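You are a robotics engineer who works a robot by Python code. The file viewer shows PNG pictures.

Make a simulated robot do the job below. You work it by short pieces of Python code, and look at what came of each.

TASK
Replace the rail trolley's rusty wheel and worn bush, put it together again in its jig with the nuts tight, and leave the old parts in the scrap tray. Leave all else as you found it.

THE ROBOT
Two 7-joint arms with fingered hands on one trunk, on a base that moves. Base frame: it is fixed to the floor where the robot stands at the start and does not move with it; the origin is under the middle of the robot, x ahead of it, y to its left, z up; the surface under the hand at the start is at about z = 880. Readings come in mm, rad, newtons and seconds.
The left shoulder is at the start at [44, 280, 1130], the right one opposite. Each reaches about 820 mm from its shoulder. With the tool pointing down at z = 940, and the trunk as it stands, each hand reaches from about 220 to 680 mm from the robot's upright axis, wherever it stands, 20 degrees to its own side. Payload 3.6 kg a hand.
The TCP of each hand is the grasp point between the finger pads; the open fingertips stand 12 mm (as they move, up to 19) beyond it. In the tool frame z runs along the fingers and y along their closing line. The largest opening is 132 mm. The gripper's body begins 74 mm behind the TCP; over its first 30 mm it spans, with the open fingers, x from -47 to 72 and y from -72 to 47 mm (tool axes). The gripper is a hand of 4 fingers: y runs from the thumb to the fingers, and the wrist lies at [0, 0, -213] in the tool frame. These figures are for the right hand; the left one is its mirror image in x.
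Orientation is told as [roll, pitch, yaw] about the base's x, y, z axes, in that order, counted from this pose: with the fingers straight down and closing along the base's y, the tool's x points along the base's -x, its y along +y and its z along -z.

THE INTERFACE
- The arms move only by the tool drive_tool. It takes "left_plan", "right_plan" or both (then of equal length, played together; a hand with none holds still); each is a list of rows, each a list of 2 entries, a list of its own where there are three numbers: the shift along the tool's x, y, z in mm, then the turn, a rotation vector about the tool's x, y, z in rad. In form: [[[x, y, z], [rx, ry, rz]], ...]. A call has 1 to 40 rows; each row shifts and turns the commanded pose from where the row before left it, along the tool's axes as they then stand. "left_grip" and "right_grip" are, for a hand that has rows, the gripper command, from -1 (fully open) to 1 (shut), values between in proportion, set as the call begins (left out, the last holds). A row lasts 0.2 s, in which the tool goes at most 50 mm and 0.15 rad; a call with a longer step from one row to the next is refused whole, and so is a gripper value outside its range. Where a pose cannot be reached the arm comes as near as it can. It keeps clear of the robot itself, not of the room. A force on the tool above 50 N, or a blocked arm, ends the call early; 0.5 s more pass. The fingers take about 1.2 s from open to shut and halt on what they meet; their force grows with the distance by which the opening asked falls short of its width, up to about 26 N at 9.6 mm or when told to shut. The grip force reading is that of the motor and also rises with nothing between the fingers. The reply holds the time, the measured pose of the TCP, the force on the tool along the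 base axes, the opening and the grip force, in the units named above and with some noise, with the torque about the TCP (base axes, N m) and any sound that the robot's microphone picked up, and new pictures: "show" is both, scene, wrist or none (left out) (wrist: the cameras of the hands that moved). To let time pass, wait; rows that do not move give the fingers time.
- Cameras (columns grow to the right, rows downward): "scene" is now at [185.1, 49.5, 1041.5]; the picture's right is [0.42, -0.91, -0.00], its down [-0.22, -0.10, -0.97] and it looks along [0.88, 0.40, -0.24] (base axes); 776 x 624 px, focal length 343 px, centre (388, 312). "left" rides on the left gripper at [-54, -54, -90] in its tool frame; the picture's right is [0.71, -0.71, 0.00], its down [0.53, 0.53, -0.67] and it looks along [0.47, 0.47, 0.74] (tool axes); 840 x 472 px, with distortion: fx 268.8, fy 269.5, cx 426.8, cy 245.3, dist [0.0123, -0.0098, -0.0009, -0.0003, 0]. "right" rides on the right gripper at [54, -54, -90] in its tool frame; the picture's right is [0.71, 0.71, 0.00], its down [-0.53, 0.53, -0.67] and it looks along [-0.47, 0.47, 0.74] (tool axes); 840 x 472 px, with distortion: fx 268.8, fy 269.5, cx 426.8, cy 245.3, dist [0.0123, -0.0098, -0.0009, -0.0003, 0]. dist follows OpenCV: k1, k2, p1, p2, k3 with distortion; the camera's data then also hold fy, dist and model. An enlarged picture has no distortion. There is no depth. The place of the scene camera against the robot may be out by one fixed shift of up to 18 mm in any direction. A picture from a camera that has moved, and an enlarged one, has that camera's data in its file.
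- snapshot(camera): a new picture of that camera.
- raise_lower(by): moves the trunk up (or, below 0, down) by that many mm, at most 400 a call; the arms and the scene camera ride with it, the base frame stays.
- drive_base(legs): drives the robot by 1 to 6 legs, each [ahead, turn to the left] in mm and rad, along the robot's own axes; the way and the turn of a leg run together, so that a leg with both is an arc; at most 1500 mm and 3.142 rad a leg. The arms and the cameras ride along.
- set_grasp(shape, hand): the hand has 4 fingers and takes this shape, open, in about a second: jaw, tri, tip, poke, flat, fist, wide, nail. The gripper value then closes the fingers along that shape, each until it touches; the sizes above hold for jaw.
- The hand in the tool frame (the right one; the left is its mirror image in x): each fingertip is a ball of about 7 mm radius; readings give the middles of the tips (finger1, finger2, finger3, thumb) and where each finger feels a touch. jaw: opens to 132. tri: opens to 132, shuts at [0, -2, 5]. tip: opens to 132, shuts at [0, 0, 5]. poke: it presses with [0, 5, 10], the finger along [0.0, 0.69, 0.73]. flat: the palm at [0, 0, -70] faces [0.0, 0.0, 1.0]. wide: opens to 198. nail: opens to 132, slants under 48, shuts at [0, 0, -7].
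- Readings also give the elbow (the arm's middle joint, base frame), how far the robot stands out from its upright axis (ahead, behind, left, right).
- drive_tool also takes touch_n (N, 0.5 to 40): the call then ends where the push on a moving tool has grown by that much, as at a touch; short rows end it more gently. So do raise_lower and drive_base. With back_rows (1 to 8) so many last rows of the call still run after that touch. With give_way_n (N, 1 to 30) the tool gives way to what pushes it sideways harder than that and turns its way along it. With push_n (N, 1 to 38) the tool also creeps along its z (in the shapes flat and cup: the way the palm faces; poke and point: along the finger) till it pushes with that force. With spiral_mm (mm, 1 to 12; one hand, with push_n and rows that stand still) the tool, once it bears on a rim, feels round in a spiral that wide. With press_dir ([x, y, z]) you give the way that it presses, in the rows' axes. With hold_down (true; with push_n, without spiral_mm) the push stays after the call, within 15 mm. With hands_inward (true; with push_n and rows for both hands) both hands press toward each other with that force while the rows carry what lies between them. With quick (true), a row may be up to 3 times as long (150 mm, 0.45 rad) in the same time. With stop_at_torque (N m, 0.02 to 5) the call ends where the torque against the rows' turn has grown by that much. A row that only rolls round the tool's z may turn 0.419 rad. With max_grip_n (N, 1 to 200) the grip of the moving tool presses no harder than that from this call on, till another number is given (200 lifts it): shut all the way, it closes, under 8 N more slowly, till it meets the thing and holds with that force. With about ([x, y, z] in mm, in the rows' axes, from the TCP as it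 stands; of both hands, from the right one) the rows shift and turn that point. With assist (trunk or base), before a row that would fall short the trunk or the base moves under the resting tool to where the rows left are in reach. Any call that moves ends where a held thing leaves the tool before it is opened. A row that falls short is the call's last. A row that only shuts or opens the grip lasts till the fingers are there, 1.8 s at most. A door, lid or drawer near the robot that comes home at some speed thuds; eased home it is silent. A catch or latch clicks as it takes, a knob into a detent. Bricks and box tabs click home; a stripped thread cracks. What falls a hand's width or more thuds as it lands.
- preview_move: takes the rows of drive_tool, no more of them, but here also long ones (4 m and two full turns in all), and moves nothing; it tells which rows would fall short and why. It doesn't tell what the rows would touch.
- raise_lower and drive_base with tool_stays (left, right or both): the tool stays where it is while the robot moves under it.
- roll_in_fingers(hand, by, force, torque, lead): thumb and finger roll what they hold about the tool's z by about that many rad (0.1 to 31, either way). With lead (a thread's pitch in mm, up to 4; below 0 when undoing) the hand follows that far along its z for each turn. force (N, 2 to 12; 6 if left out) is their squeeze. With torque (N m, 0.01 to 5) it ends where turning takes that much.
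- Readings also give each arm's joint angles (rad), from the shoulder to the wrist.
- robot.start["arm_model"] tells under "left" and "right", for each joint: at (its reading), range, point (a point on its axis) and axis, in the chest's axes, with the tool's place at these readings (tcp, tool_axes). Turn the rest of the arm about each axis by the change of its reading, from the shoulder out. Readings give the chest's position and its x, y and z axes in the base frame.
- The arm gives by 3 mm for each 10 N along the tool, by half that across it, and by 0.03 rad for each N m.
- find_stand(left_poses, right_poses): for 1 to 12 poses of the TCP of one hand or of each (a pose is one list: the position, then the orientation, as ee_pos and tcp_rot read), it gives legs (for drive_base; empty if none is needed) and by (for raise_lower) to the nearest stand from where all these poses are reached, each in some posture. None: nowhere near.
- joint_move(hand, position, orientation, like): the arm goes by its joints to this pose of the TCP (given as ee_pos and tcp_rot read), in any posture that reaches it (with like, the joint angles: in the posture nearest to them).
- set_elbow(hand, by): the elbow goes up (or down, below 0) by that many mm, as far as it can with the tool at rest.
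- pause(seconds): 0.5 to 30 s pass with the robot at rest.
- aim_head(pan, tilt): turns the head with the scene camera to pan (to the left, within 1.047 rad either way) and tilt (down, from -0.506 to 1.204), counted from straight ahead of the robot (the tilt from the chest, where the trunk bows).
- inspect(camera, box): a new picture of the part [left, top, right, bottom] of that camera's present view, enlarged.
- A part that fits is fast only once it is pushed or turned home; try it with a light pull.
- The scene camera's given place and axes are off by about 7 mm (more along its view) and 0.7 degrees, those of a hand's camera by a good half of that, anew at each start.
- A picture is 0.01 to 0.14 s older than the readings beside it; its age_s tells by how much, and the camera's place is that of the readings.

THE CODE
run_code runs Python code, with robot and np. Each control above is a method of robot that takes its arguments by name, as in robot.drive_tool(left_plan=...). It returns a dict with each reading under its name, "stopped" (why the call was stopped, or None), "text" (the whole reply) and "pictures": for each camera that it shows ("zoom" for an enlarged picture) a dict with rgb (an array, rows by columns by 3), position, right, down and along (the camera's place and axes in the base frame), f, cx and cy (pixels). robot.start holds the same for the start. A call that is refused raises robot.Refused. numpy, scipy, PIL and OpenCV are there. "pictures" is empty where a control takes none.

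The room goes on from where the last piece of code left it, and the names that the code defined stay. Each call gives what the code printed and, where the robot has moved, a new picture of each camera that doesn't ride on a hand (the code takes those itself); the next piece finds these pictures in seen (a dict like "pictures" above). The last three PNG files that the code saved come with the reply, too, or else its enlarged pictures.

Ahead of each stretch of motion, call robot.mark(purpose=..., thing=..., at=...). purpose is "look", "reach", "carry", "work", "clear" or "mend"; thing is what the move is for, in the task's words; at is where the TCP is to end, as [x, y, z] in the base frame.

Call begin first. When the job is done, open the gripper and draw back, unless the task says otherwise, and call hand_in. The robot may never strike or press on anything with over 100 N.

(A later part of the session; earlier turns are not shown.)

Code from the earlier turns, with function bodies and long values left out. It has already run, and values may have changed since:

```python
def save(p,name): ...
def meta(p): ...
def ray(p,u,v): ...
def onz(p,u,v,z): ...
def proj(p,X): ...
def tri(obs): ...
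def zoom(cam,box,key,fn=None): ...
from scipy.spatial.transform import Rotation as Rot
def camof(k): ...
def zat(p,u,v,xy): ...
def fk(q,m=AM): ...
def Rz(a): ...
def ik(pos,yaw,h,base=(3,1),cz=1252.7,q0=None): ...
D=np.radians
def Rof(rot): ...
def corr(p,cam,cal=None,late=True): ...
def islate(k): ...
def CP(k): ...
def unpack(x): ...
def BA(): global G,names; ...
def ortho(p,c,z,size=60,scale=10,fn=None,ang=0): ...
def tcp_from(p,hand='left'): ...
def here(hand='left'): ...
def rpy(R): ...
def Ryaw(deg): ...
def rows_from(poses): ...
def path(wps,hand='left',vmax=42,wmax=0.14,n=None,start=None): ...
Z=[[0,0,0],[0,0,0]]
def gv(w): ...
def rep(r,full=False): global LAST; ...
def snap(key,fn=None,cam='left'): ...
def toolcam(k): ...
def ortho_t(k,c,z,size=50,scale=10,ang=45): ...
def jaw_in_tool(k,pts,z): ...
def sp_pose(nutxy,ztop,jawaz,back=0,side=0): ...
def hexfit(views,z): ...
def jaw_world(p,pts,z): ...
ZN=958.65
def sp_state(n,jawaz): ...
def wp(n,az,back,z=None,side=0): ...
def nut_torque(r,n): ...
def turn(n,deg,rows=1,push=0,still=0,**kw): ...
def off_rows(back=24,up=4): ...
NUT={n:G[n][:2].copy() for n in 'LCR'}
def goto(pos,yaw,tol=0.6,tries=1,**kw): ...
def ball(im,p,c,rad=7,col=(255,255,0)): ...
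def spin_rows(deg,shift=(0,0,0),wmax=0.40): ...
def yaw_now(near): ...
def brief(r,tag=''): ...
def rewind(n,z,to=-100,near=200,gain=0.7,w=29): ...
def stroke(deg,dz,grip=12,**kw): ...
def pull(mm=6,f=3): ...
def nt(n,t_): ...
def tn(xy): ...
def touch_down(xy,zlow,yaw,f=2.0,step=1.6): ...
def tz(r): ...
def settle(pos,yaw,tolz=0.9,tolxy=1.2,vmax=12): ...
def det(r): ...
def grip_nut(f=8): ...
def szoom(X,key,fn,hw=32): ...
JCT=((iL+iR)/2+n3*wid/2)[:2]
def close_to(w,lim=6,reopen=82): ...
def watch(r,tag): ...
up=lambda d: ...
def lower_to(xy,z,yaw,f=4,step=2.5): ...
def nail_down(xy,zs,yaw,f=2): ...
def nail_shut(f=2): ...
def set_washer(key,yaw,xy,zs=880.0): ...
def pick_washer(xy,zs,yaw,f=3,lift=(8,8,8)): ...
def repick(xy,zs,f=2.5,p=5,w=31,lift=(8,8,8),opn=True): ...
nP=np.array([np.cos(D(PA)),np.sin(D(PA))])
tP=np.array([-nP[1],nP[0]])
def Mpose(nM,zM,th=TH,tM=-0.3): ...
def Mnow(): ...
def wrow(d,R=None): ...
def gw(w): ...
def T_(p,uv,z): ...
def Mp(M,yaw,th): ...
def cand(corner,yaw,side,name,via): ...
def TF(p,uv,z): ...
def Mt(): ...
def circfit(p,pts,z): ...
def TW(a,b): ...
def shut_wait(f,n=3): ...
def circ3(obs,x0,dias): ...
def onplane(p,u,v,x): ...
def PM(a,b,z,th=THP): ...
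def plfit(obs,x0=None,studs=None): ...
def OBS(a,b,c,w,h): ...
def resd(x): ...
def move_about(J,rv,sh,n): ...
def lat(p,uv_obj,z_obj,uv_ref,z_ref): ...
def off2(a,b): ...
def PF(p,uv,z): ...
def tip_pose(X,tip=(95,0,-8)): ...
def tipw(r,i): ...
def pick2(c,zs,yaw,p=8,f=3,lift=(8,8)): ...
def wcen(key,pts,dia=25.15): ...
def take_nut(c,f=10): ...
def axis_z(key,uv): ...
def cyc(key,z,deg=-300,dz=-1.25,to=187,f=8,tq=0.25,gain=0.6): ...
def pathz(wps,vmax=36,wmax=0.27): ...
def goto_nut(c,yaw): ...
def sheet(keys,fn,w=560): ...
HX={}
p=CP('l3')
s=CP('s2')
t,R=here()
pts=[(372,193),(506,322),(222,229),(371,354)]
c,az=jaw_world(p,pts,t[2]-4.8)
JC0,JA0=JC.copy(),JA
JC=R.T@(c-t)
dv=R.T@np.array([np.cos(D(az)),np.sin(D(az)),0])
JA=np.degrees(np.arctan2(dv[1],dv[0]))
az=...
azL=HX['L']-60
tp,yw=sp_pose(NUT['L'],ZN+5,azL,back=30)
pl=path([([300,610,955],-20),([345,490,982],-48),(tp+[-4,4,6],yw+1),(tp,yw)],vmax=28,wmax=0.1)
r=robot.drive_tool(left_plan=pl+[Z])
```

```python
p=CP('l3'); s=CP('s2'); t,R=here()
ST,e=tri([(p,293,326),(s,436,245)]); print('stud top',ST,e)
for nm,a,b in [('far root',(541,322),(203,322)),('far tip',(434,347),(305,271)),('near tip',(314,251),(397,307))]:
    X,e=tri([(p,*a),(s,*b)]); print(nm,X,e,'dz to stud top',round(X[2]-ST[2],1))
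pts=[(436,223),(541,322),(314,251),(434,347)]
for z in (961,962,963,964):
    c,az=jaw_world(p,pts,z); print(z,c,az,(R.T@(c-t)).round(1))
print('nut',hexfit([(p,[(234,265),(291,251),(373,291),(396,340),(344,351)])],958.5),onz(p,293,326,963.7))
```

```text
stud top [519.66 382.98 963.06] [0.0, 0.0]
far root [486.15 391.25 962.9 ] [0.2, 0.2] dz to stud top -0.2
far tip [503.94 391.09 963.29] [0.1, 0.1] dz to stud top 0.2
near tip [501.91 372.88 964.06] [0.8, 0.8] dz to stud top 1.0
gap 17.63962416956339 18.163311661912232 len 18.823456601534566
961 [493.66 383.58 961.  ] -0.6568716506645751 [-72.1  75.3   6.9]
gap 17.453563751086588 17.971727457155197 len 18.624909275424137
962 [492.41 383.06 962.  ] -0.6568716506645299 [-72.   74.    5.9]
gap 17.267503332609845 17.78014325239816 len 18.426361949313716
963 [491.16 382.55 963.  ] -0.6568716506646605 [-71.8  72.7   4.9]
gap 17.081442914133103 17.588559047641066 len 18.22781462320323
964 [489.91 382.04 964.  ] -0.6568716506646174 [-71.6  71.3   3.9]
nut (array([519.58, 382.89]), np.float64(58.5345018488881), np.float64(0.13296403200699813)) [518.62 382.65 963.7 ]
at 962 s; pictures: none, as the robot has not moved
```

```python
JC=R.T@(np.array([490.9,382.45,963.2])-t); print(JC)
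def slide_on(back,side,dz,az,f=5):
    t,R=here(); a=D(az); u=np.array([np.cos(a),np.sin(a),0]); v=np.array([-np.sin(a),np.cos(a),0]); b0=max(0,back-23)
    rows=[wrow(u*b0*0.5+v*side*0.5+[0,0,dz*0.5],R)]*2; rest=back-b0; n=7
    rows+=[wrow(u*rest/n,R)]*n
    r=robot.drive_tool(left_plan=rows,touch_n=f); watch(r,'slide'); return r
robot.mark(purpose='work',thing='nut',at=sp_pose(NUT['L'],ZN,azL)[0].round(0).tolist())
r=slide_on(28.2,0.75,-4.5,-0.66); sp_state('L',azL)
zoom('left',[95,150,265,290],'l3','a.png'); szoom([512,382,958],'s2','b.png',hw=34)
```

```text
[-71.74  72.38   4.67]
slide t 963.8 ee [419.3, 408.1, 965.2] cam [418.22 409.59 963.29] F [-0.5, -0.6, -1.3] mean None w 24.6 gf 26.3 
    tips [[-17.2, -0.2, 4.2], [-0.3, 14.8, 3.7], [15.0, 0.1, 3.4], [0.6, -14.9, 2.7]] touch [[-17.6, 3.0, 8.6], [-2.2, 14.1, 8.9], [15.9, -2.7, 9.5], [2.7, -15.1, 9.2]]
   jaw back 2.04 side 1.46 ztop 958.48 az -0.53
at 964 s; pictures: scene, a.png, b.png
```

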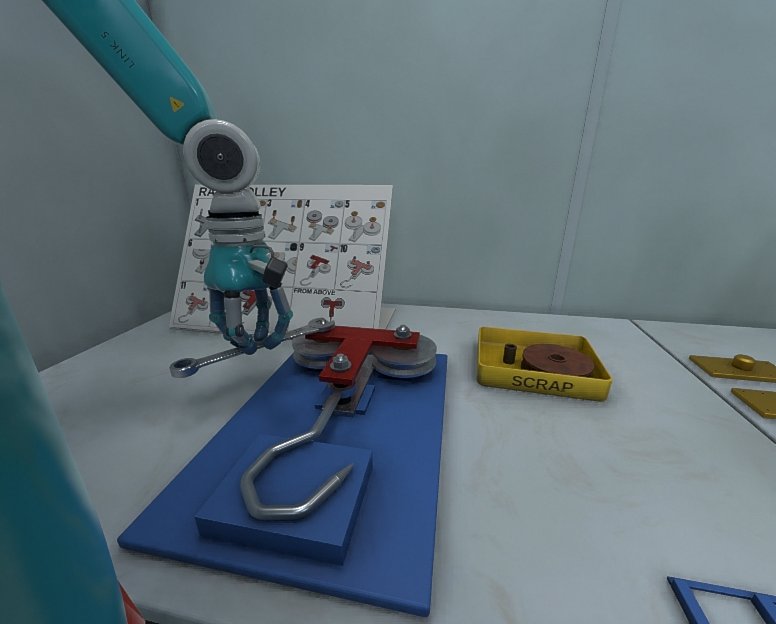

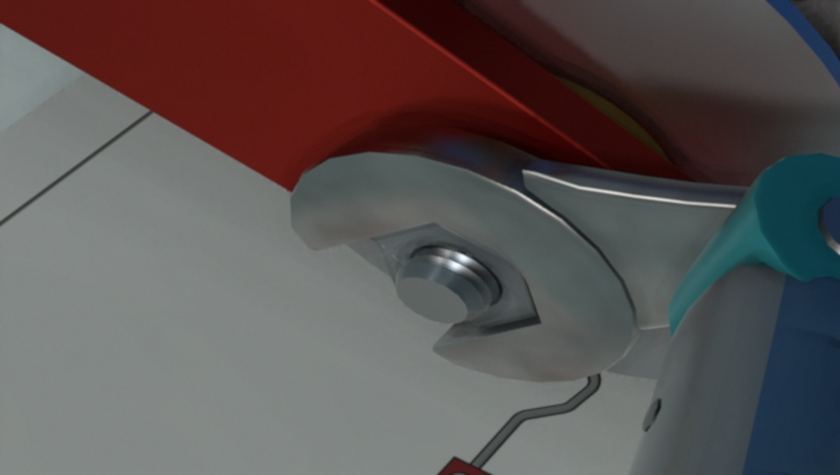

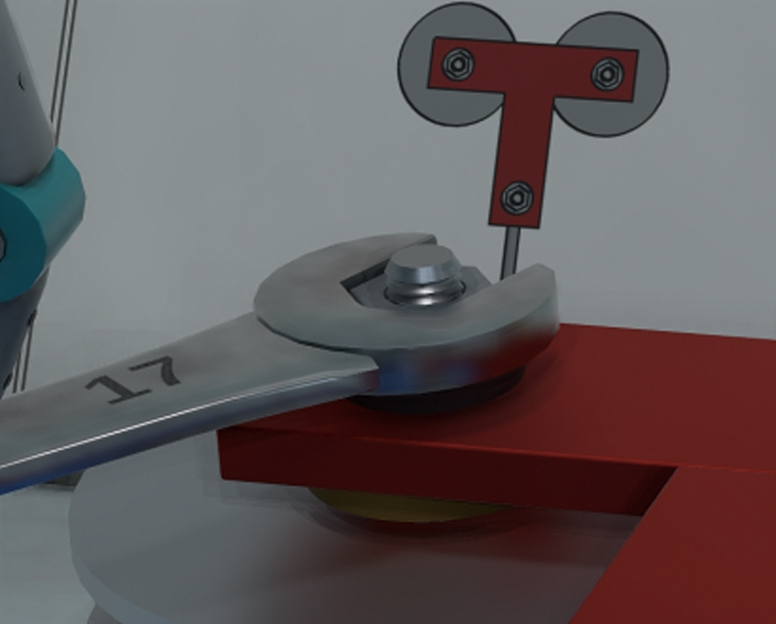

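```python
def turn2(deg,rows=2,still=2,**kw):
    r=robot.drive_tool(left_plan=[[[0,0,0],[0,0,-D(deg)/rows]]]*rows+[Z]*still,about=JC.tolist(),**kw)
    t,R=here(); F=np.array(r.get('left_mean force') or r['left_force']); rel=-(R@JC)[:2]; T=r['left_moment'][2]+(rel[0]*F[1]-rel[1]*F[0])/1000
    print('yaw %.1f  T %.2f'%(np.degrees(rpy(R)[2]),T),'F',F,'M',r['left_moment'],'w',r['left_grip_width'],r['stopped'] or '',[l for l in r['text'].split('\n') if 'sound' in l or 'heard' in l or 'crack' in l or 'click' in l]); return r,T
for k in range(3):
    r,T=turn2(-5,touch_n=12)
    if T>0.6 or r['stopped']: break
zoom('left',[95,150,265,290],'l3','a.png'); szoom([512,382,958],'s2','b.png',hw=34)
```

```text
yaw -64.5  T 0.21 F [-2.45 -0.92 -0.89] M [-0.01, -0.01, 0.04] w 24.5  []
yaw -69.9  T 0.28 F [-3.68 -0.35 -0.45] M [0.0, -0.01, 0.09] w 24.5  []
yaw -74.7  T 0.30 F [-1.98 -0.88 -1.62] M [0.06, 0.09, 0.12] w 24.5  []
at 967 s; pictures: scene, a.png, b.png
```

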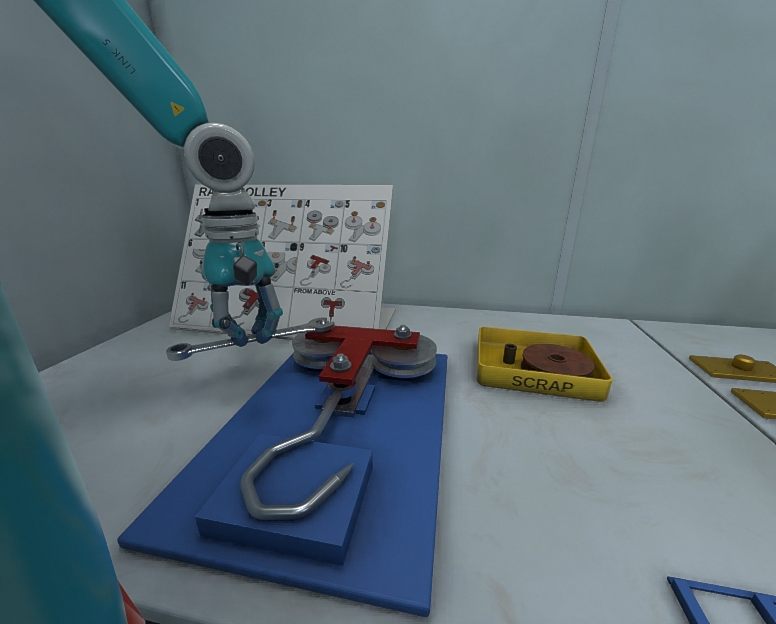

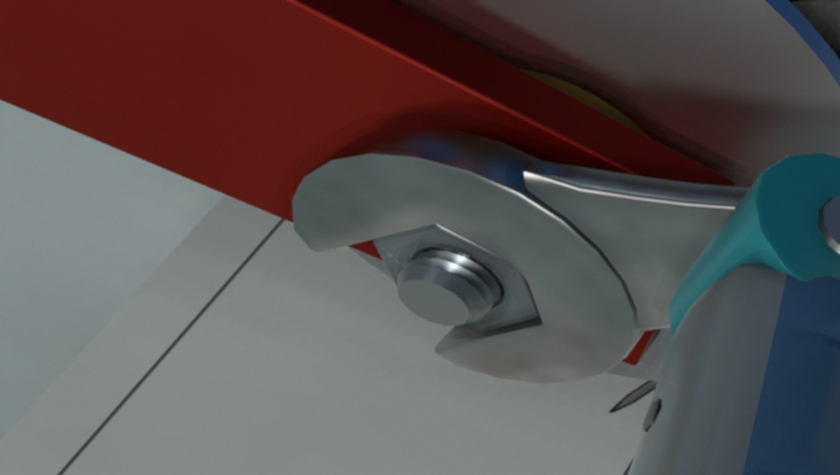

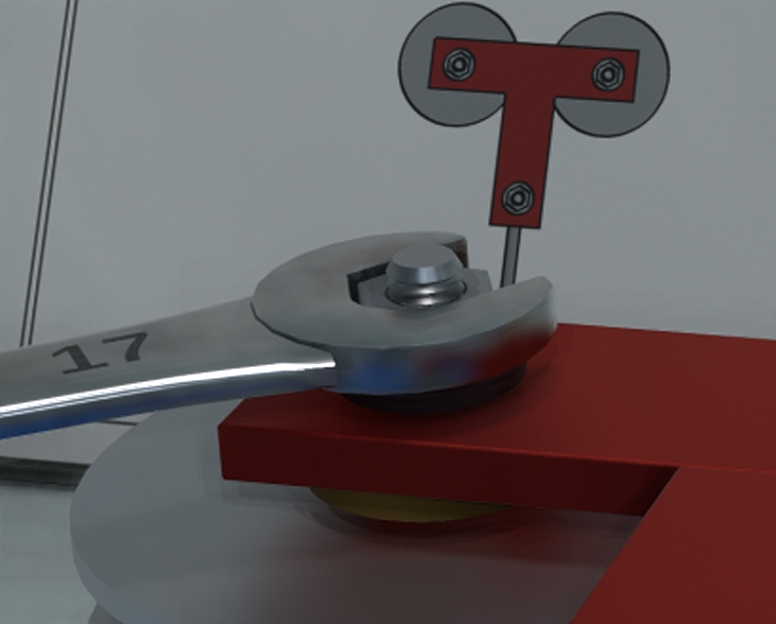

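```python
print(r["left joints allow a turn about the tool's z of"],r['left_joint angles'])
print(robot.preview_move(left_plan=[[(np.array(JC)-Rot.from_rotvec([0,0,D(5)]).as_matrix()@JC).tolist(),[0,0,D(5)]]]*8)['text'][:300])
for k in range(3):
    r,T=turn2(-10,rows=3,touch_n=10)
    if T>0.9 or r['stopped']: break
print(r["left joints allow a turn about the tool's z of"],r['left_joint angles'])
zoom('left',[95,150,265,290],'l3','a.png'); szoom([512,382,958],'s2','b.png',hw=34)
```

```text
[0.698, -6.109] [-0.257, 2.161, -0.531, 2.093, -1.286, 0.627, -2.292]
left hand would fall short: row 7, 8 (row 7: joint 7 at its end (1 is at the shoulder); short by 7.0 mm and 0.07 rad; another posture of the arm reaches the last pose; with assist the robot looks for a place from which the rows are in reach)
left fingertips at the last pose, as now bent (base frame)
yaw -84.5  T 0.43 F [-2.53 -0.38 -1.32] M [0.04, 0.03, 0.24] w 24.5  []
yaw -94.3  T 0.60 F [-3.03 -0.81 -0.37] M [0.01, 0.07, 0.31] w 24.5  []
yaw -104.1  T 0.81 F [-2.91 -1.37 -1.16] M [-0.01, 0.07, 0.48] w 24.5  []
[0.0, -6.283] [-0.161, 2.04, -0.565, 1.888, -1.222, 0.773, -2.993]
at 971 s; pictures: scene, a.png, b.png
```

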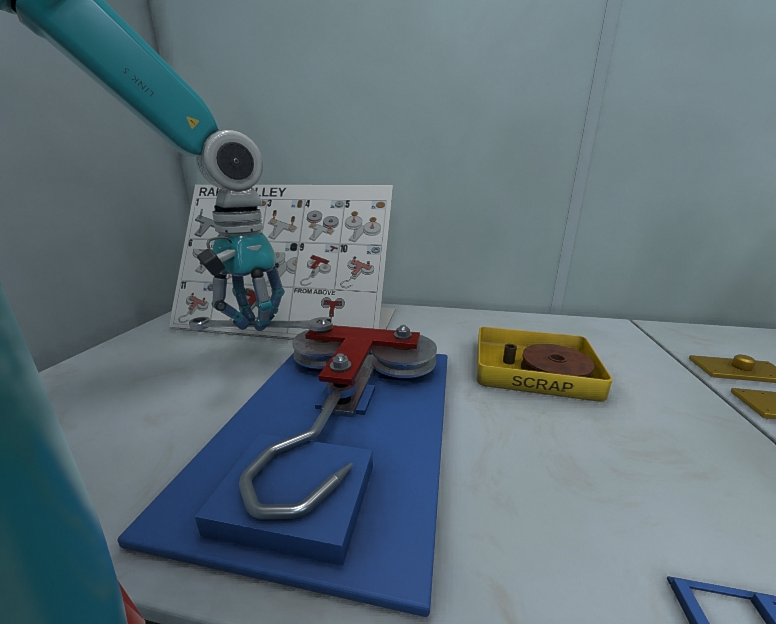

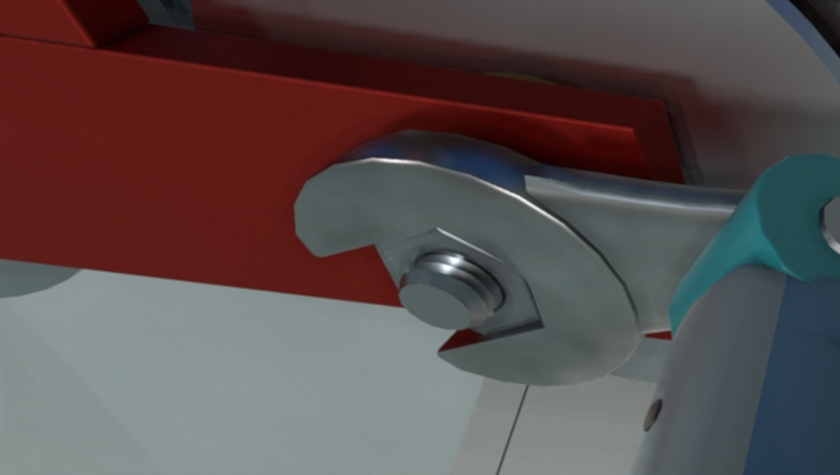

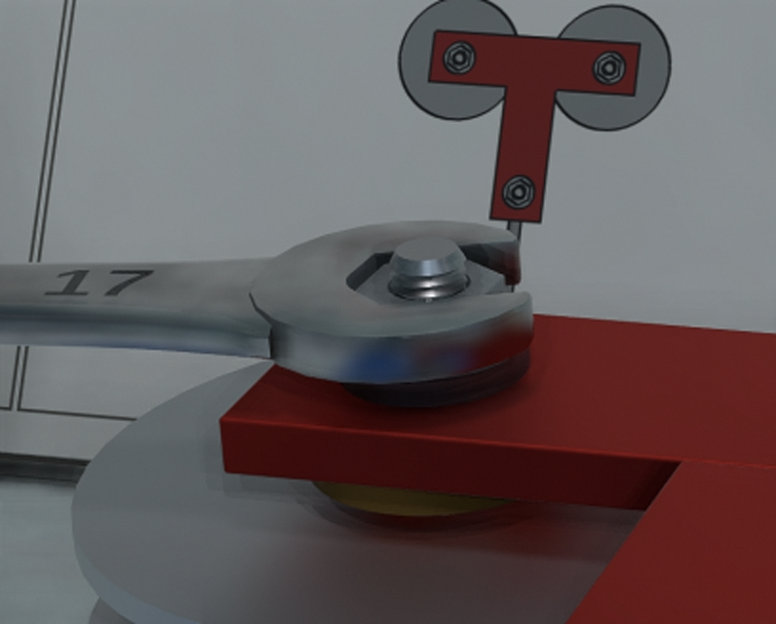

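```python
r,T=turn2(3,rows=1)
zoom('left',[95,150,265,290],'l3','a.png')
```

```text
yaw -101.7  T -0.01 F [-0.23  1.98 -0.28] M [-0.02, -0.03, 0.08] w 24.5  []
at 972 s; pictures: scene, a.png
```

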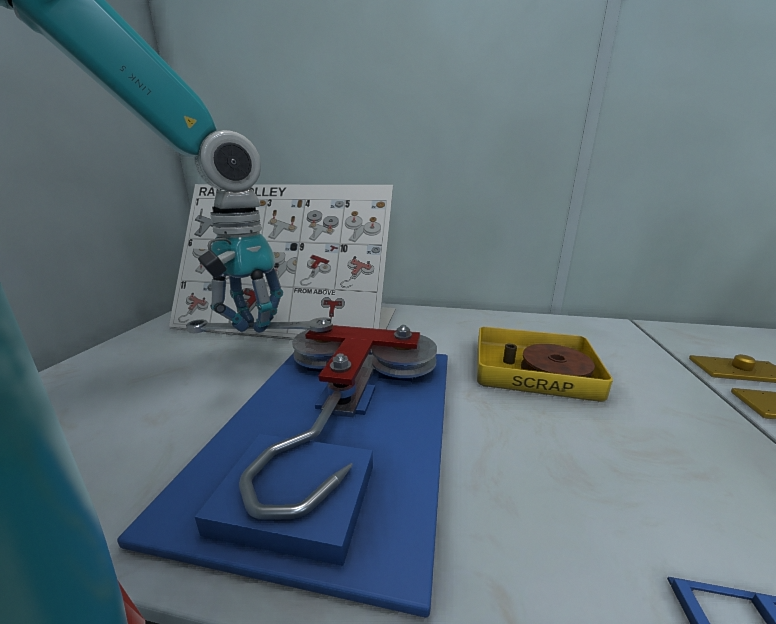

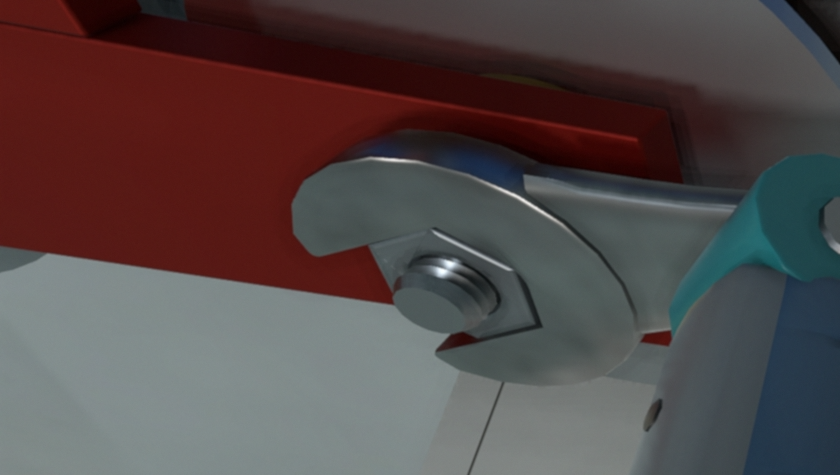

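```python
dv=np.array([np.cos(D(JA)),np.sin(D(JA)),0])
r=robot.drive_tool(left_plan=[[(-dv*b).tolist(),[0,0,0]] for b in (3,5,8,9)],touch_n=8); watch(r,'off')
if r['stopped'] is None:
    w=np.array([1,2,2,2,2,2,2,2,1.]); w/=w.sum()
    r=robot.drive_tool(left_plan=[[[0,0,0],[0,0,-D(59)*k]] for k in w]+[Z],about=(JC+25*dv).tolist()); watch(r,'swing')
sp_state('L',16.5)
zoom('left',[95,150,265,290],'l3','a.png'); szoom([508,380,958],'s2','b.png',hw=34)
```

```text
off t 973.2 ee [445.3, 484.0, 964.8] cam [444.06 484.37 962.72] F [0.5, 0.4, -1.2] mean None w 24.5 gf 25.7 
    tips [[-17.2, -0.2, 4.2], [-0.3, 14.8, 3.7], [15.0, 0.1, 3.4], [0.6, -14.9, 2.7]] touch [[-16.7, 2.8, 8.0], [-3.1, 13.9, 7.9], [15.0, -3.2, 9.2], [2.9, -14.7, 8.4]]
swing t 975.4 ee [392.3, 371.8, 965.3] cam [392.02 372.74 964.51] F [-0.6, -1.0, -1.0] mean None w 24.5 gf 25.5 
    tips [[-17.2, -0.2, 4.2], [-0.3, 14.8, 3.7], [15.0, 0.1, 3.4], [0.6, -14.9, 2.7]] touch [[-16.0, 3.3, 8.5], [-2.8, 13.8, 9.6], [14.1, -3.3, 8.9], [2.5, -15.2, 9.0]]
   jaw back 25.53 side 1.63 ztop 959.85 az 16.32
at 975 s; pictures: scene, a.png, b.png
```

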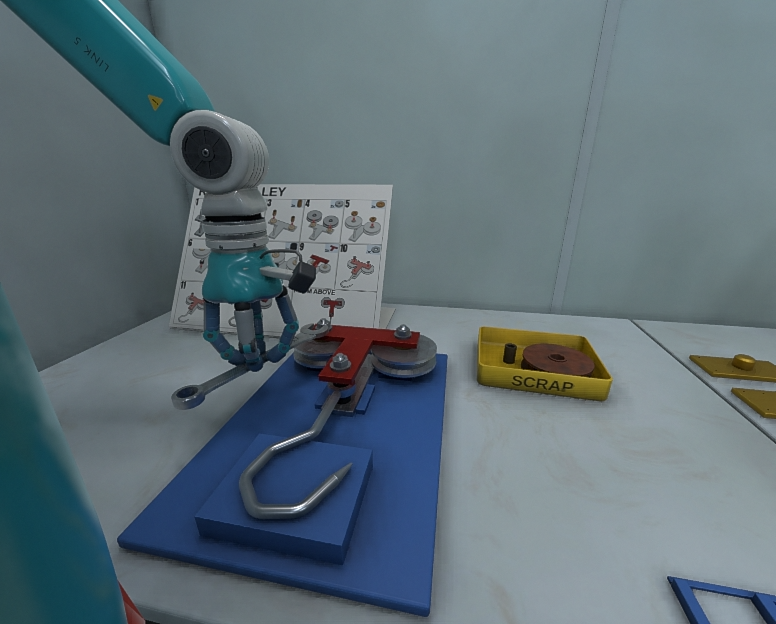

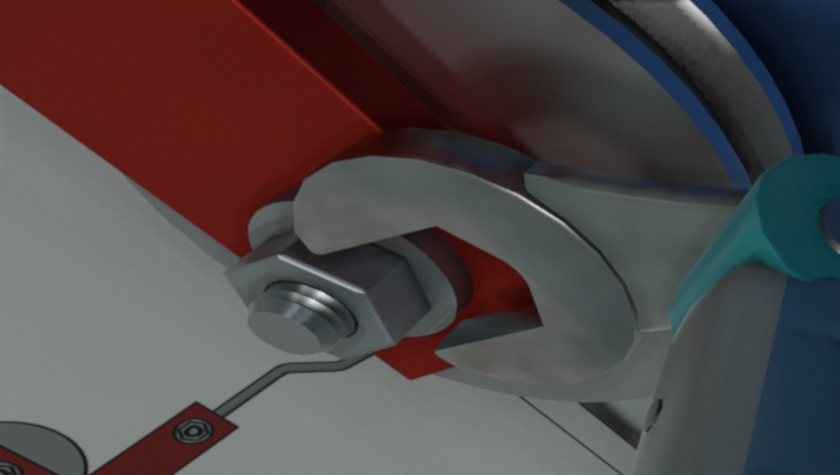

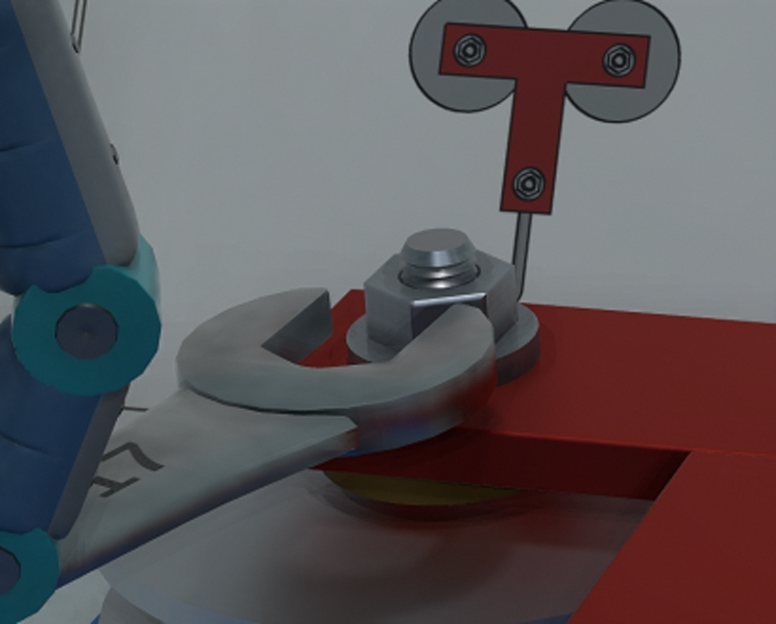

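```python
def align(hs,ss,hj,sj,hn):
    """hs/ss stud top in hand/scene; hj: near root, far root, near tip, far tip (hand); sj: far root, far tip (scene); hn nut corners (hand)"""
    p=CP('l3'); s=CP('s2'); t,R=here()
    ST,e=tri([(p,*hs),(s,*ss)]); zs=[tri([(p,*hj[1]),(s,*sj[0])]),tri([(p,*hj[3]),(s,*sj[1])])]
    zj=np.mean([q[0][2] for q in zs]); c,az=jaw_world(p,hj,zj); n,a,er=hexfit([(p,hn)],ST[2]-5.2)
    N=0.5*(n+ST[:2]); u=np.array([np.cos(D(az)),np.sin(D(az))]); v=np.array([-u[1],u[0]])
    back=(N-c[:2])@u; side=(N-c[:2])@v; dz=ST[2]-5.2+0.7-zj; da=(a-az+30)%60-30
    print('stud',ST,e,'jaw z',[(q[0][2].round(1),q[1]) for q in zs],'nut',n,round(a,1),round(er,2),'JC',(R.T@(c-t)).round(1))
    print('back %.1f side %.2f dz %.1f az %.1f da %.1f'%(back,side,dz,az,da)); return back,side,dz,az,da,R.T@(c-t)
A=align((285,333),(438,241),[(437,227),(543,326),(317,255),(436,350)],[(261,345),(326,291)],[(224,273),(277,254),(366,291),(395,343),(343,360)])
```

```text
gap 17.34169417493653 17.629601198988386 len 18.179121537042672
stud [522.21 385.41 961.23] [0.8, 0.8] jaw z [(np.float64(960.6), [0.8, 0.8]), (np.float64(959.6), [0.7, 0.7])] nut [521.4  385.44] 19.8 0.28 JC [-71.4  72.7   4.4]
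back 29.3 side 0.40 dz -3.4 az 16.0 da 3.8
at 975 s; pictures: none, as the robot has not moved
```

```python
def align1(hs,hj,hn,h):
    """h: jaw top above nut top"""
    p=CP('l3'); t,R=here(); zj=(t+R@JC)[2]; c,az=jaw_world(p,hj,zj)
    for hh in h:
        ST=onz(p,*hs,zj-hh+5.2); X=np.array([onz(p,*uv,zj-hh-0.2)[:2] for uv in hn]); n,a,er=hexfit([(p,hn)],zj-hh-0.2)
        u=np.array([np.cos(D(az)),np.sin(D(az))]); v=np.array([-u[1],u[0]]); N=0.5*(n+ST[:2])
        print('h',hh,'back %.1f side %.2f da %.1f'%((N-c[:2])@u,(N-c[:2])@v,(a-az+30)%60-30),'stud-nut',(ST[:2]-n).round(1),'r',np.linalg.norm(X-n,axis=1).mean().round(2),'az %.1f'%az)
align1((285,333),[(437,227),(543,326),(317,255),(436,350)],[(224,273),(277,254),(366,291),(395,343),(343,360)],[0,0.7,2,4])
s=CP('s2'); print(hexfit([(s,[(364,283),(412,303),(487,296),(515,267),(476,251)])],958.3))
for z in (959,961,963): A=onz(s,261,345,z); B=onz(s,326,291,z); print(z,A[:2]-onz(s,438,241,963.7)[:2],B[:2]-onz(s,438,241,963.7)[:2])
```

```text
gap 17.38896566808544 17.677657494059094 len 18.228675762282876
h 0 back 22.5 side -1.65 da 3.8 stud-nut [-1.  -0.7] r 9.71 az 16.0
h 0.7 back 23.6 side -1.28 da 3.8 stud-nut [-0.9 -0.6] r 9.78 az 16.0
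h 2 back 25.7 side -0.59 da 3.8 stud-nut [-0.8 -0.5] r 9.91 az 16.0
h 4 back 28.8 side 0.47 da 3.8 stud-nut [-0.6 -0.4] r 10.11 az 16.0
(array([520.22, 382.42]), np.float64(16.776755852887284), np.float64(0.47560429473761734))
959 [-28.97   3.76] [-12.09   8.79]
961 [-32.11   0.45] [-15.39   5.43]
963 [-35.24  -2.86] [-18.69   2.06]
at 975 s; pictures: none, as the robot has not moved
```

```python
r=robot.drive_tool(left_plan=[[[0,0,0],[0,0,-D(2.5)]]],about=(JC+25.2*dv).tolist())
r=slide_on(24.7,-0.8,-0.8,18.5); sp_state('L',18.5)
zoom('left',[95,150,265,290],'l3','a.png'); szoom([512,382,958],'s2','b.png',hw=34)
```

```text
slide t 978.1 ee [414.5, 373.8, 963.7] cam [416.28 373.39 962.63] F [-0.4, 0.5, -2.5] mean None w 24.5 gf 25.6 
    tips [[-17.2, -0.2, 4.2], [-0.3, 14.8, 3.7], [15.0, 0.1, 3.4], [0.6, -14.9, 2.7]] touch [[-17.3, 2.9, 9.1], [-3.4, 14.4, 9.4], [13.4, -2.6, 9.3], [2.8, -14.5, 9.2]]
   jaw back 1.06 side -0.18 ztop 957.93 az 18.87
at 978 s; pictures: scene, a.png, b.png
```

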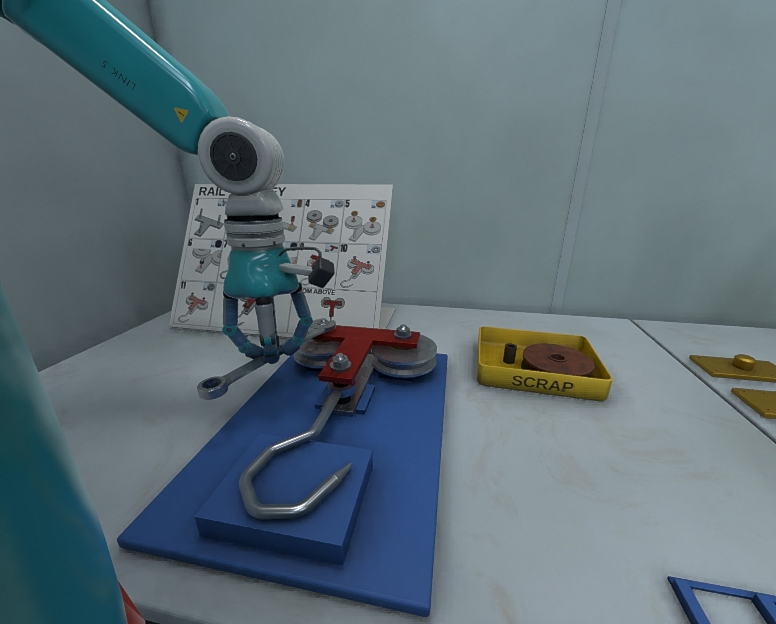

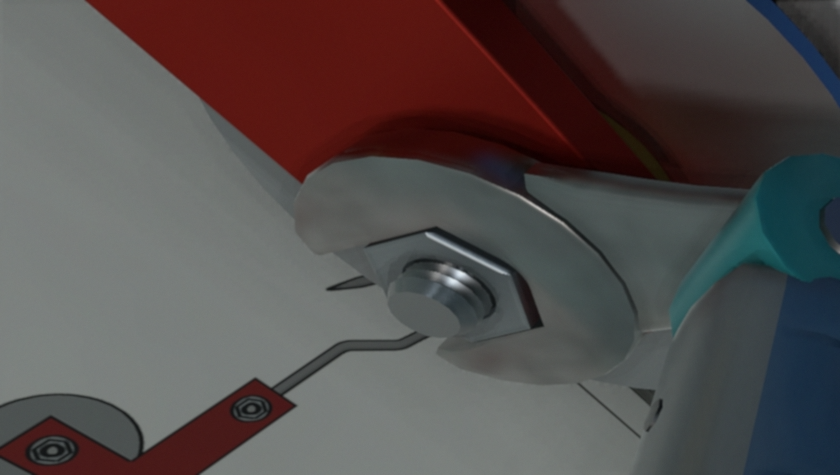

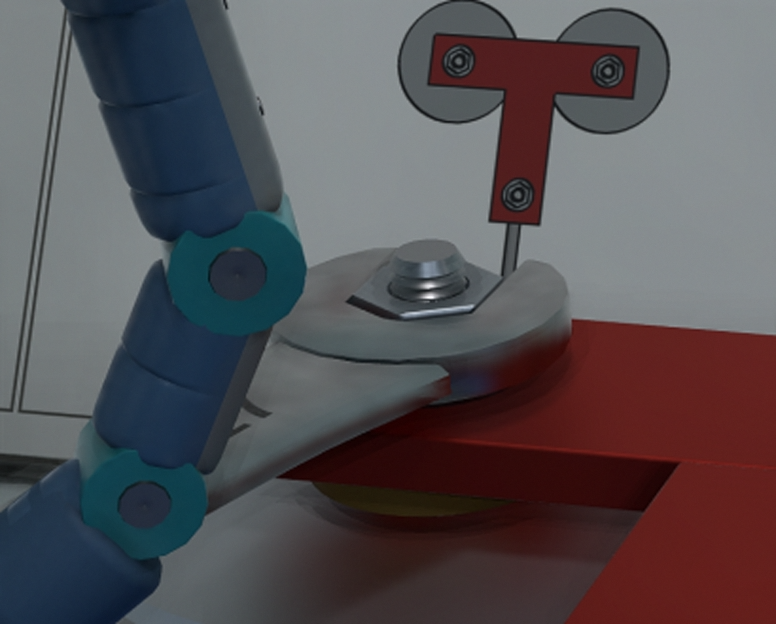

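```python
def turn2(deg,rows=2,still=2,lead=0,**kw):
    m=np.array([JC[1],-JC[0],0])/np.linalg.norm(JC[:2])*lead/rows
    r=robot.drive_tool(left_plan=[[m.tolist(),[0,0,-D(deg)/rows]]]*rows+[Z]*still,about=JC.tolist(),**kw)
    t,R=here(); F=np.array(r.get('left_mean force') or r['left_force']); rel=-(R@JC)[:2]; T=r['left_moment'][2]+(rel[0]*F[1]-rel[1]*F[0])/1000
    print('yaw %.1f  T %.2f'%(np.degrees(rpy(R)[2]),T),'F',F,'M',r['left_moment'],'w',r['left_grip_width'],r['stopped'] or '',[l for l in r['text'].split('\n') if 'sound' in l or 'heard' in l or 'crack' in l or 'click' in l]); return r,T
r,T=turn2(-12,rows=4,lead=0.8,touch_n=16)
if T<1.3 and not r['stopped']: r,T=turn2(-8,rows=3,lead=0.4,touch_n=10)
zoom('left',[95,150,265,290],'l3','a.png'); szoom([512,382,958],'s2','b.png',hw=34)
```

```text
yaw -51.8  T 0.92 F [ 0.66 -4.87 -2.93] M [0.08, 0.17, 0.43] w 24.5  []
yaw -59.5  T 1.09 F [-1.   -4.76 -2.21] M [-0.01, 0.11, 0.59] w 24.5  []
at 981 s; pictures: scene, a.png, b.png
```

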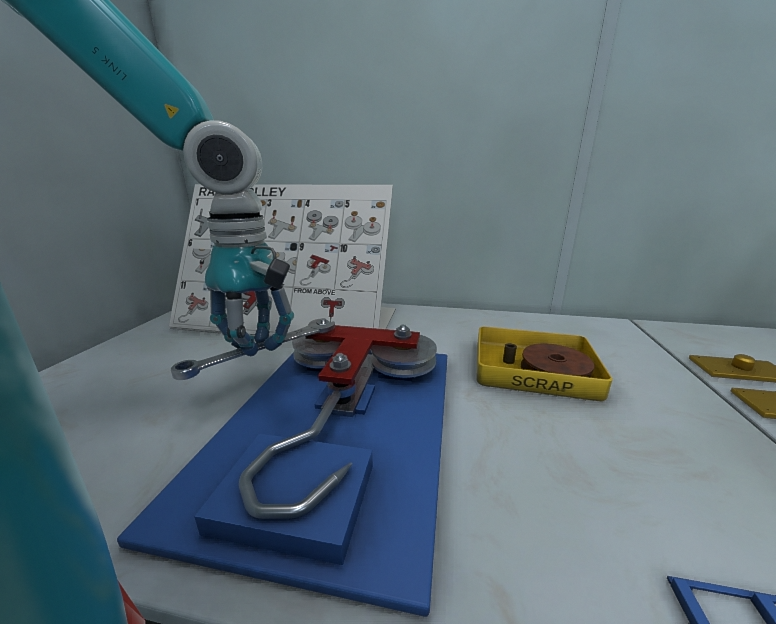

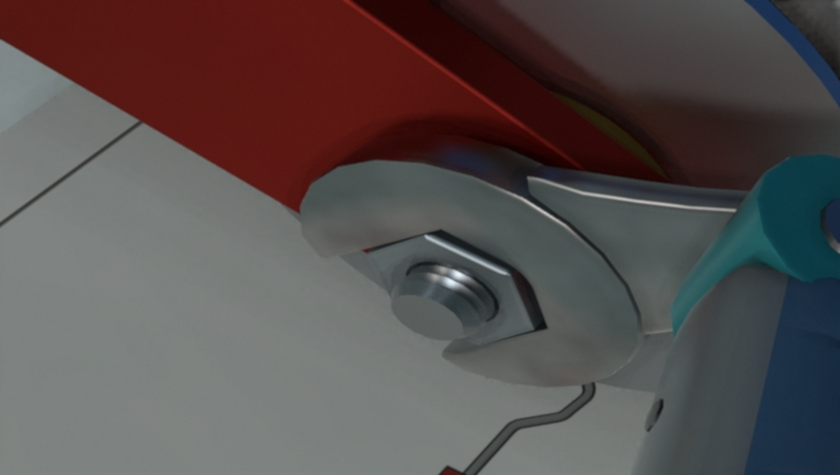

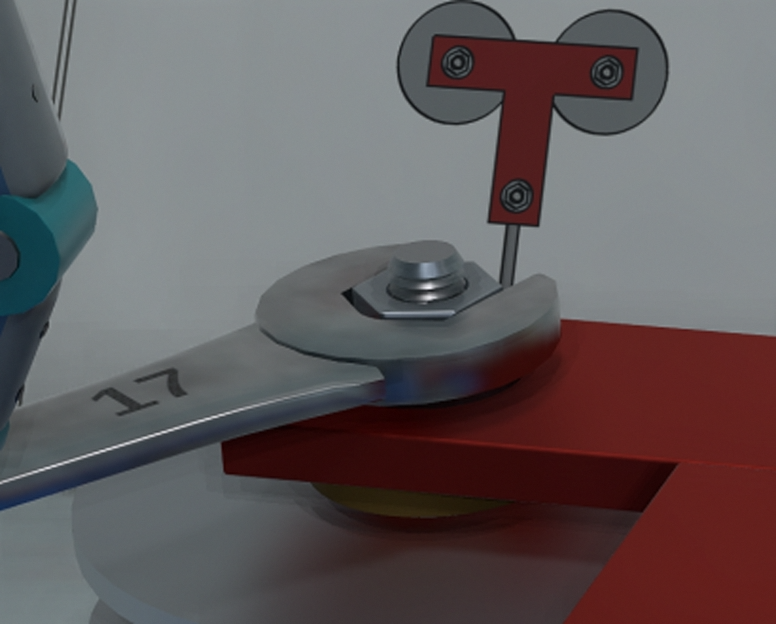

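```python
r,T=turn2(-14,rows=4,lead=1.2,touch_n=12)
zoom('left',[95,150,265,290],'l3','a.png'); szoom([512,382,958],'s2','b.png',hw=34)
```

```text
yaw -73.6  T 1.36 F [-3.63 -7.06 -1.31] M [0.07, 0.08, 0.55] w 24.2  []
at 983 s; pictures: scene, a.png, b.png
```

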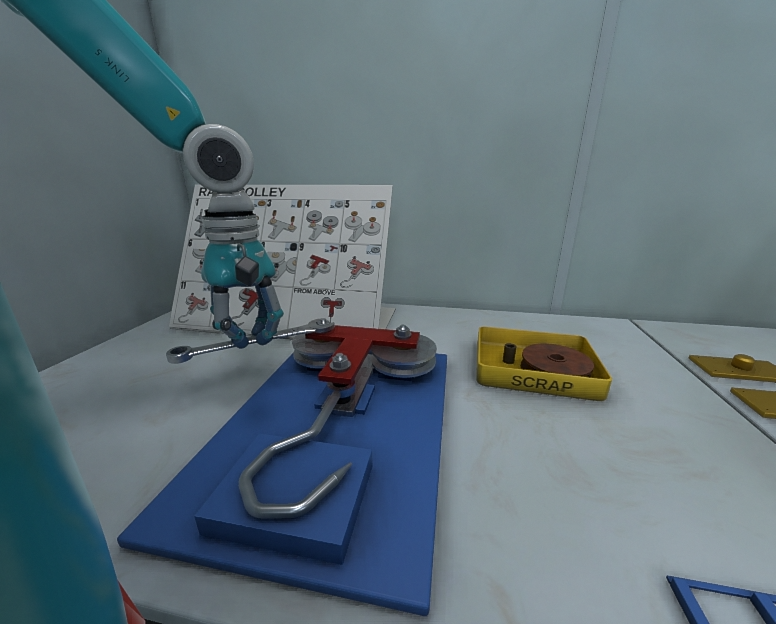

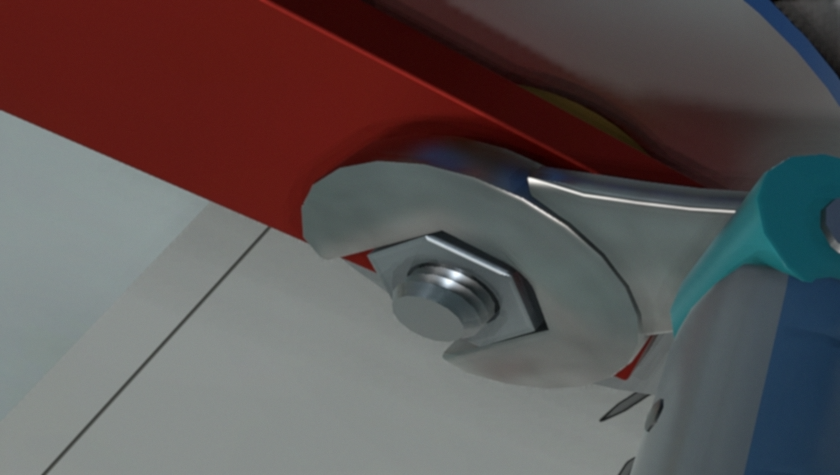

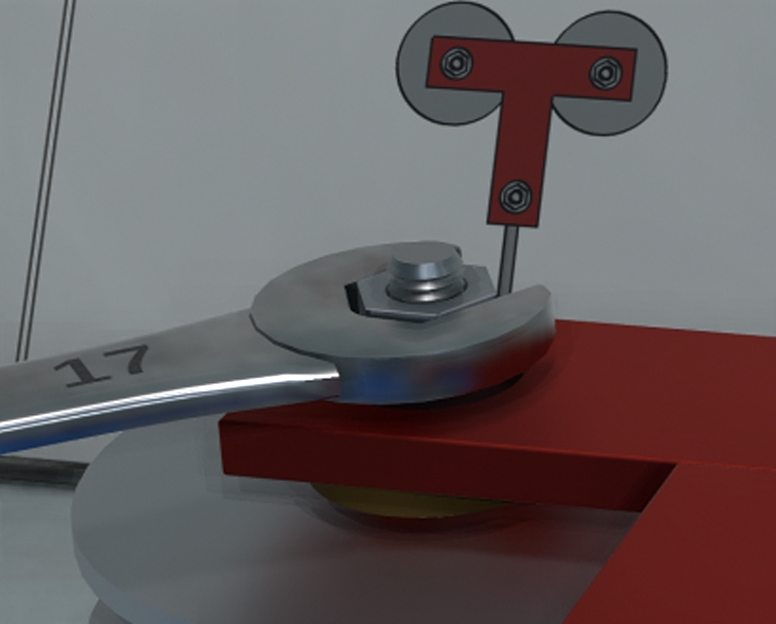

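```python
r,T=turn2(3.2,rows=1,still=0,lead=-1.5)
robot.mark(purpose='clear',thing='nut',at=(here()[0]+here()[1]@(-dv*24)).round(0).tolist())
r=robot.drive_tool(left_plan=[[(-dv*b+[0,0,-u]).tolist(),[0,0,0]] for b,u in ((3,0.3),(5,0.7),(7,2),(8,4))],touch_n=8); watch(r,'off')
if r['stopped'] is None:
    azC=HX['C']; NUT['C']=np.array([447.5,290.2])
    tp,yw=sp_pose(NUT['C'],ZN+2.0,azC,back=28); t,R=here(); y0=yaw_now(-60); print(tp,yw)
    robot.mark(purpose='carry',thing='spanner',at=tp.round(0).tolist())
    pl=path([(t+[-8,-8,12],y0+3),([355,320,984],-42),(tp+[-3,0,14],yw-1),(tp,yw)],vmax=26,wmax=0.12)
    print(len(pl),robot.preview_move(left_plan=pl)['text'][:120])
    r=robot.drive_tool(left_plan=pl+[Z]); watch(r,'near'); sp_state('C',azC)
    zoom('left',[95,150,265,290],'l3','a.png'); szoom([441,283,958],'s2','b.png',hw=40)
```

```text
yaw -71.5  T 0.02 F [ 0.2  0.  -1.5] M [0.04, 0.08, 0.03] w 24.2  []
off t 984.7 ee [403.9, 431.9, 971.8] cam [403.6  432.55 971.75] F [-0.2, 0.0, -0.8] mean None w 24.2 gf 25.6 
    tips [[-17.2, -0.2, 4.2], [-0.2, 15.5, 2.5], [15.0, 0.1, 3.4], [0.6, -14.9, 2.7]] touch [[-16.0, 2.6, 9.3], [-4.6, 14.6, 9.5], [13.6, -2.8, 9.4], [2.9, -14.8, 9.0]]
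[344.06 212.72 965.32] -11.466913635671986
12 every row is in reach
left fingertips at the last pose, as now bent (base frame): [[361.0, 208.0, 959.0], [347.0, 226.0,
near t 988.2 ee [344.9, 212.5, 963.6] cam [344.14 210.97 962.14] F [-0.6, 0.2, -1.9] mean None w 24.1 gf 26.3 
    tips [[-17.2, -0.4, 3.7], [-0.2, 15.5, 2.5], [15.0, 0.1, 3.4], [0.6, -14.9, 2.7]] touch [[-16.7, 2.1, 7.7], [-2.5, 13.8, 8.5], [13.7, -3.0, 8.7], [3.0, -15.2, 8.2]]
   jaw back 29.14 side -0.83 ztop 957.77 az 48.22
at 988 s; pictures: scene, a.png, b.png
```

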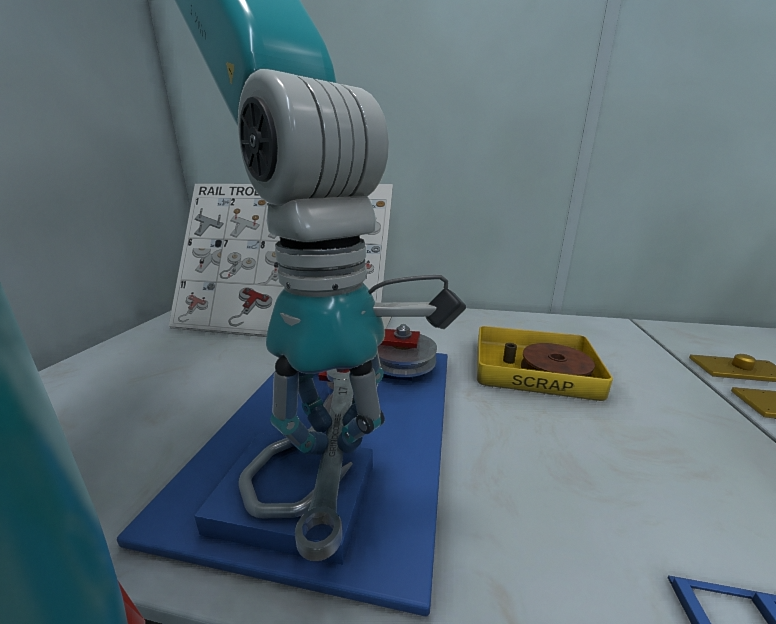

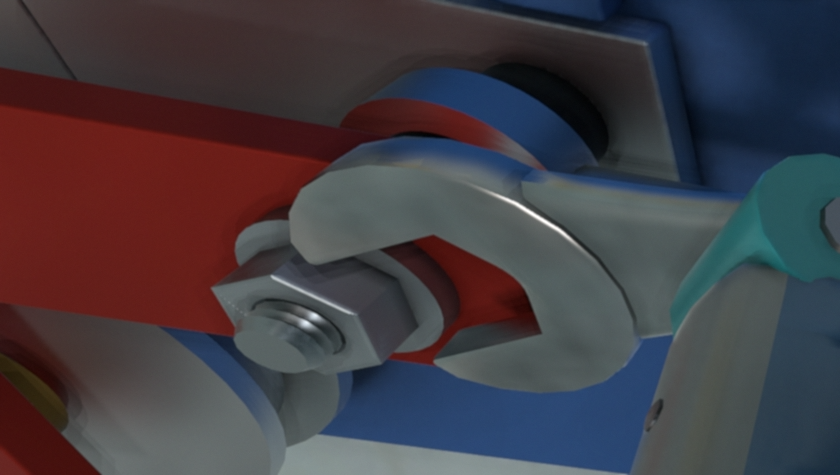

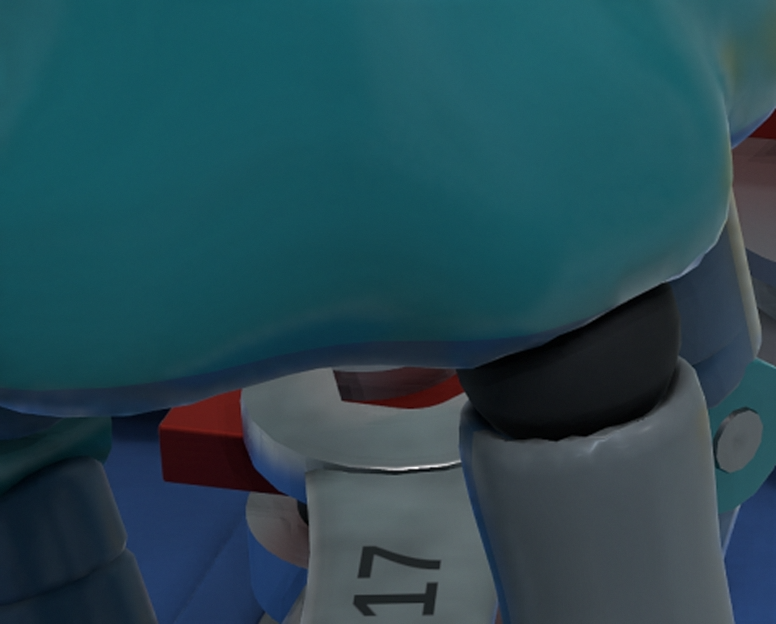

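```python
p=CP('l3'); s=CP('s2'); t,R=here()
X,e=tri([(p,542,333),(s,341,401)]); print('far root',X,e,R.T@(X-t))
print('stem corner',onz(s,161,430,946.9),JCT-122*nP+19.7*tP)
hj=[(433,236),(542,333),(312,264),(434,362)]
for dz in (-1,0,1,2): c,az=jaw_world(p,hj,(t+R@JC)[2]+dz); print(dz,(R.T@(c-t)).round(1),round(az,1))
align1((271,344),hj,[(212,288),(271,275),(355,313),(381,364),(327,375)],[-2,-1,0,1,2])
print(onz(p,271,344,963.7))
```

```text
far root [418.04 270.3  960.38] [0.9, 0.9] [-60.91  72.59   2.03]
stem corner [419.28 300.39 946.9 ] [420.26 300.22]
gap 17.628938006269358 18.735561092531547 len 19.23646777105773
-1 [-71.3  76.1   5.7] 49.2
gap 17.44026403282689 18.535043468909233 len 19.030589186194995
0 [-71.1  74.8   4.7] 49.2
gap 17.251590059384494 18.334525845286954 len 18.824710601332296
1 [-70.9  73.4   3.7] 49.2
gap 17.062916085941986 18.134008221664676 len 18.618832016469558
2 [-70.8  72.    2.7] 49.2
gap 17.44026403282689 18.535043468909233 len 19.030589186194995
h -2 back 22.1 side -2.71 da -1.7 stud-nut [-0.5 -2.8] r 9.52 az 49.2
h -1 back 23.7 side -2.20 da -1.7 stud-nut [-0.5 -2.7] r 9.62 az 49.2
h 0 back 25.4 side -1.68 da -1.7 stud-nut [-0.4 -2.6] r 9.72 az 49.2
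h 1 back 27.0 side -1.17 da -1.7 stud-nut [-0.4 -2.5] r 9.82 az 49.2
h 2 back 28.7 side -0.65 da -1.7 stud-nut [-0.3 -2.4] r 9.92 az 49.2
[445.59 286.08 963.7 ]
at 988 s; pictures: none, as the robot has not moved
```

```python
zoom('left',[115,210,215,280],'l4','a.png'); zoom('left',[160,190,250,280],'l5','b.png')
```

```text
at 988 s; pictures: a.png, b.png
```

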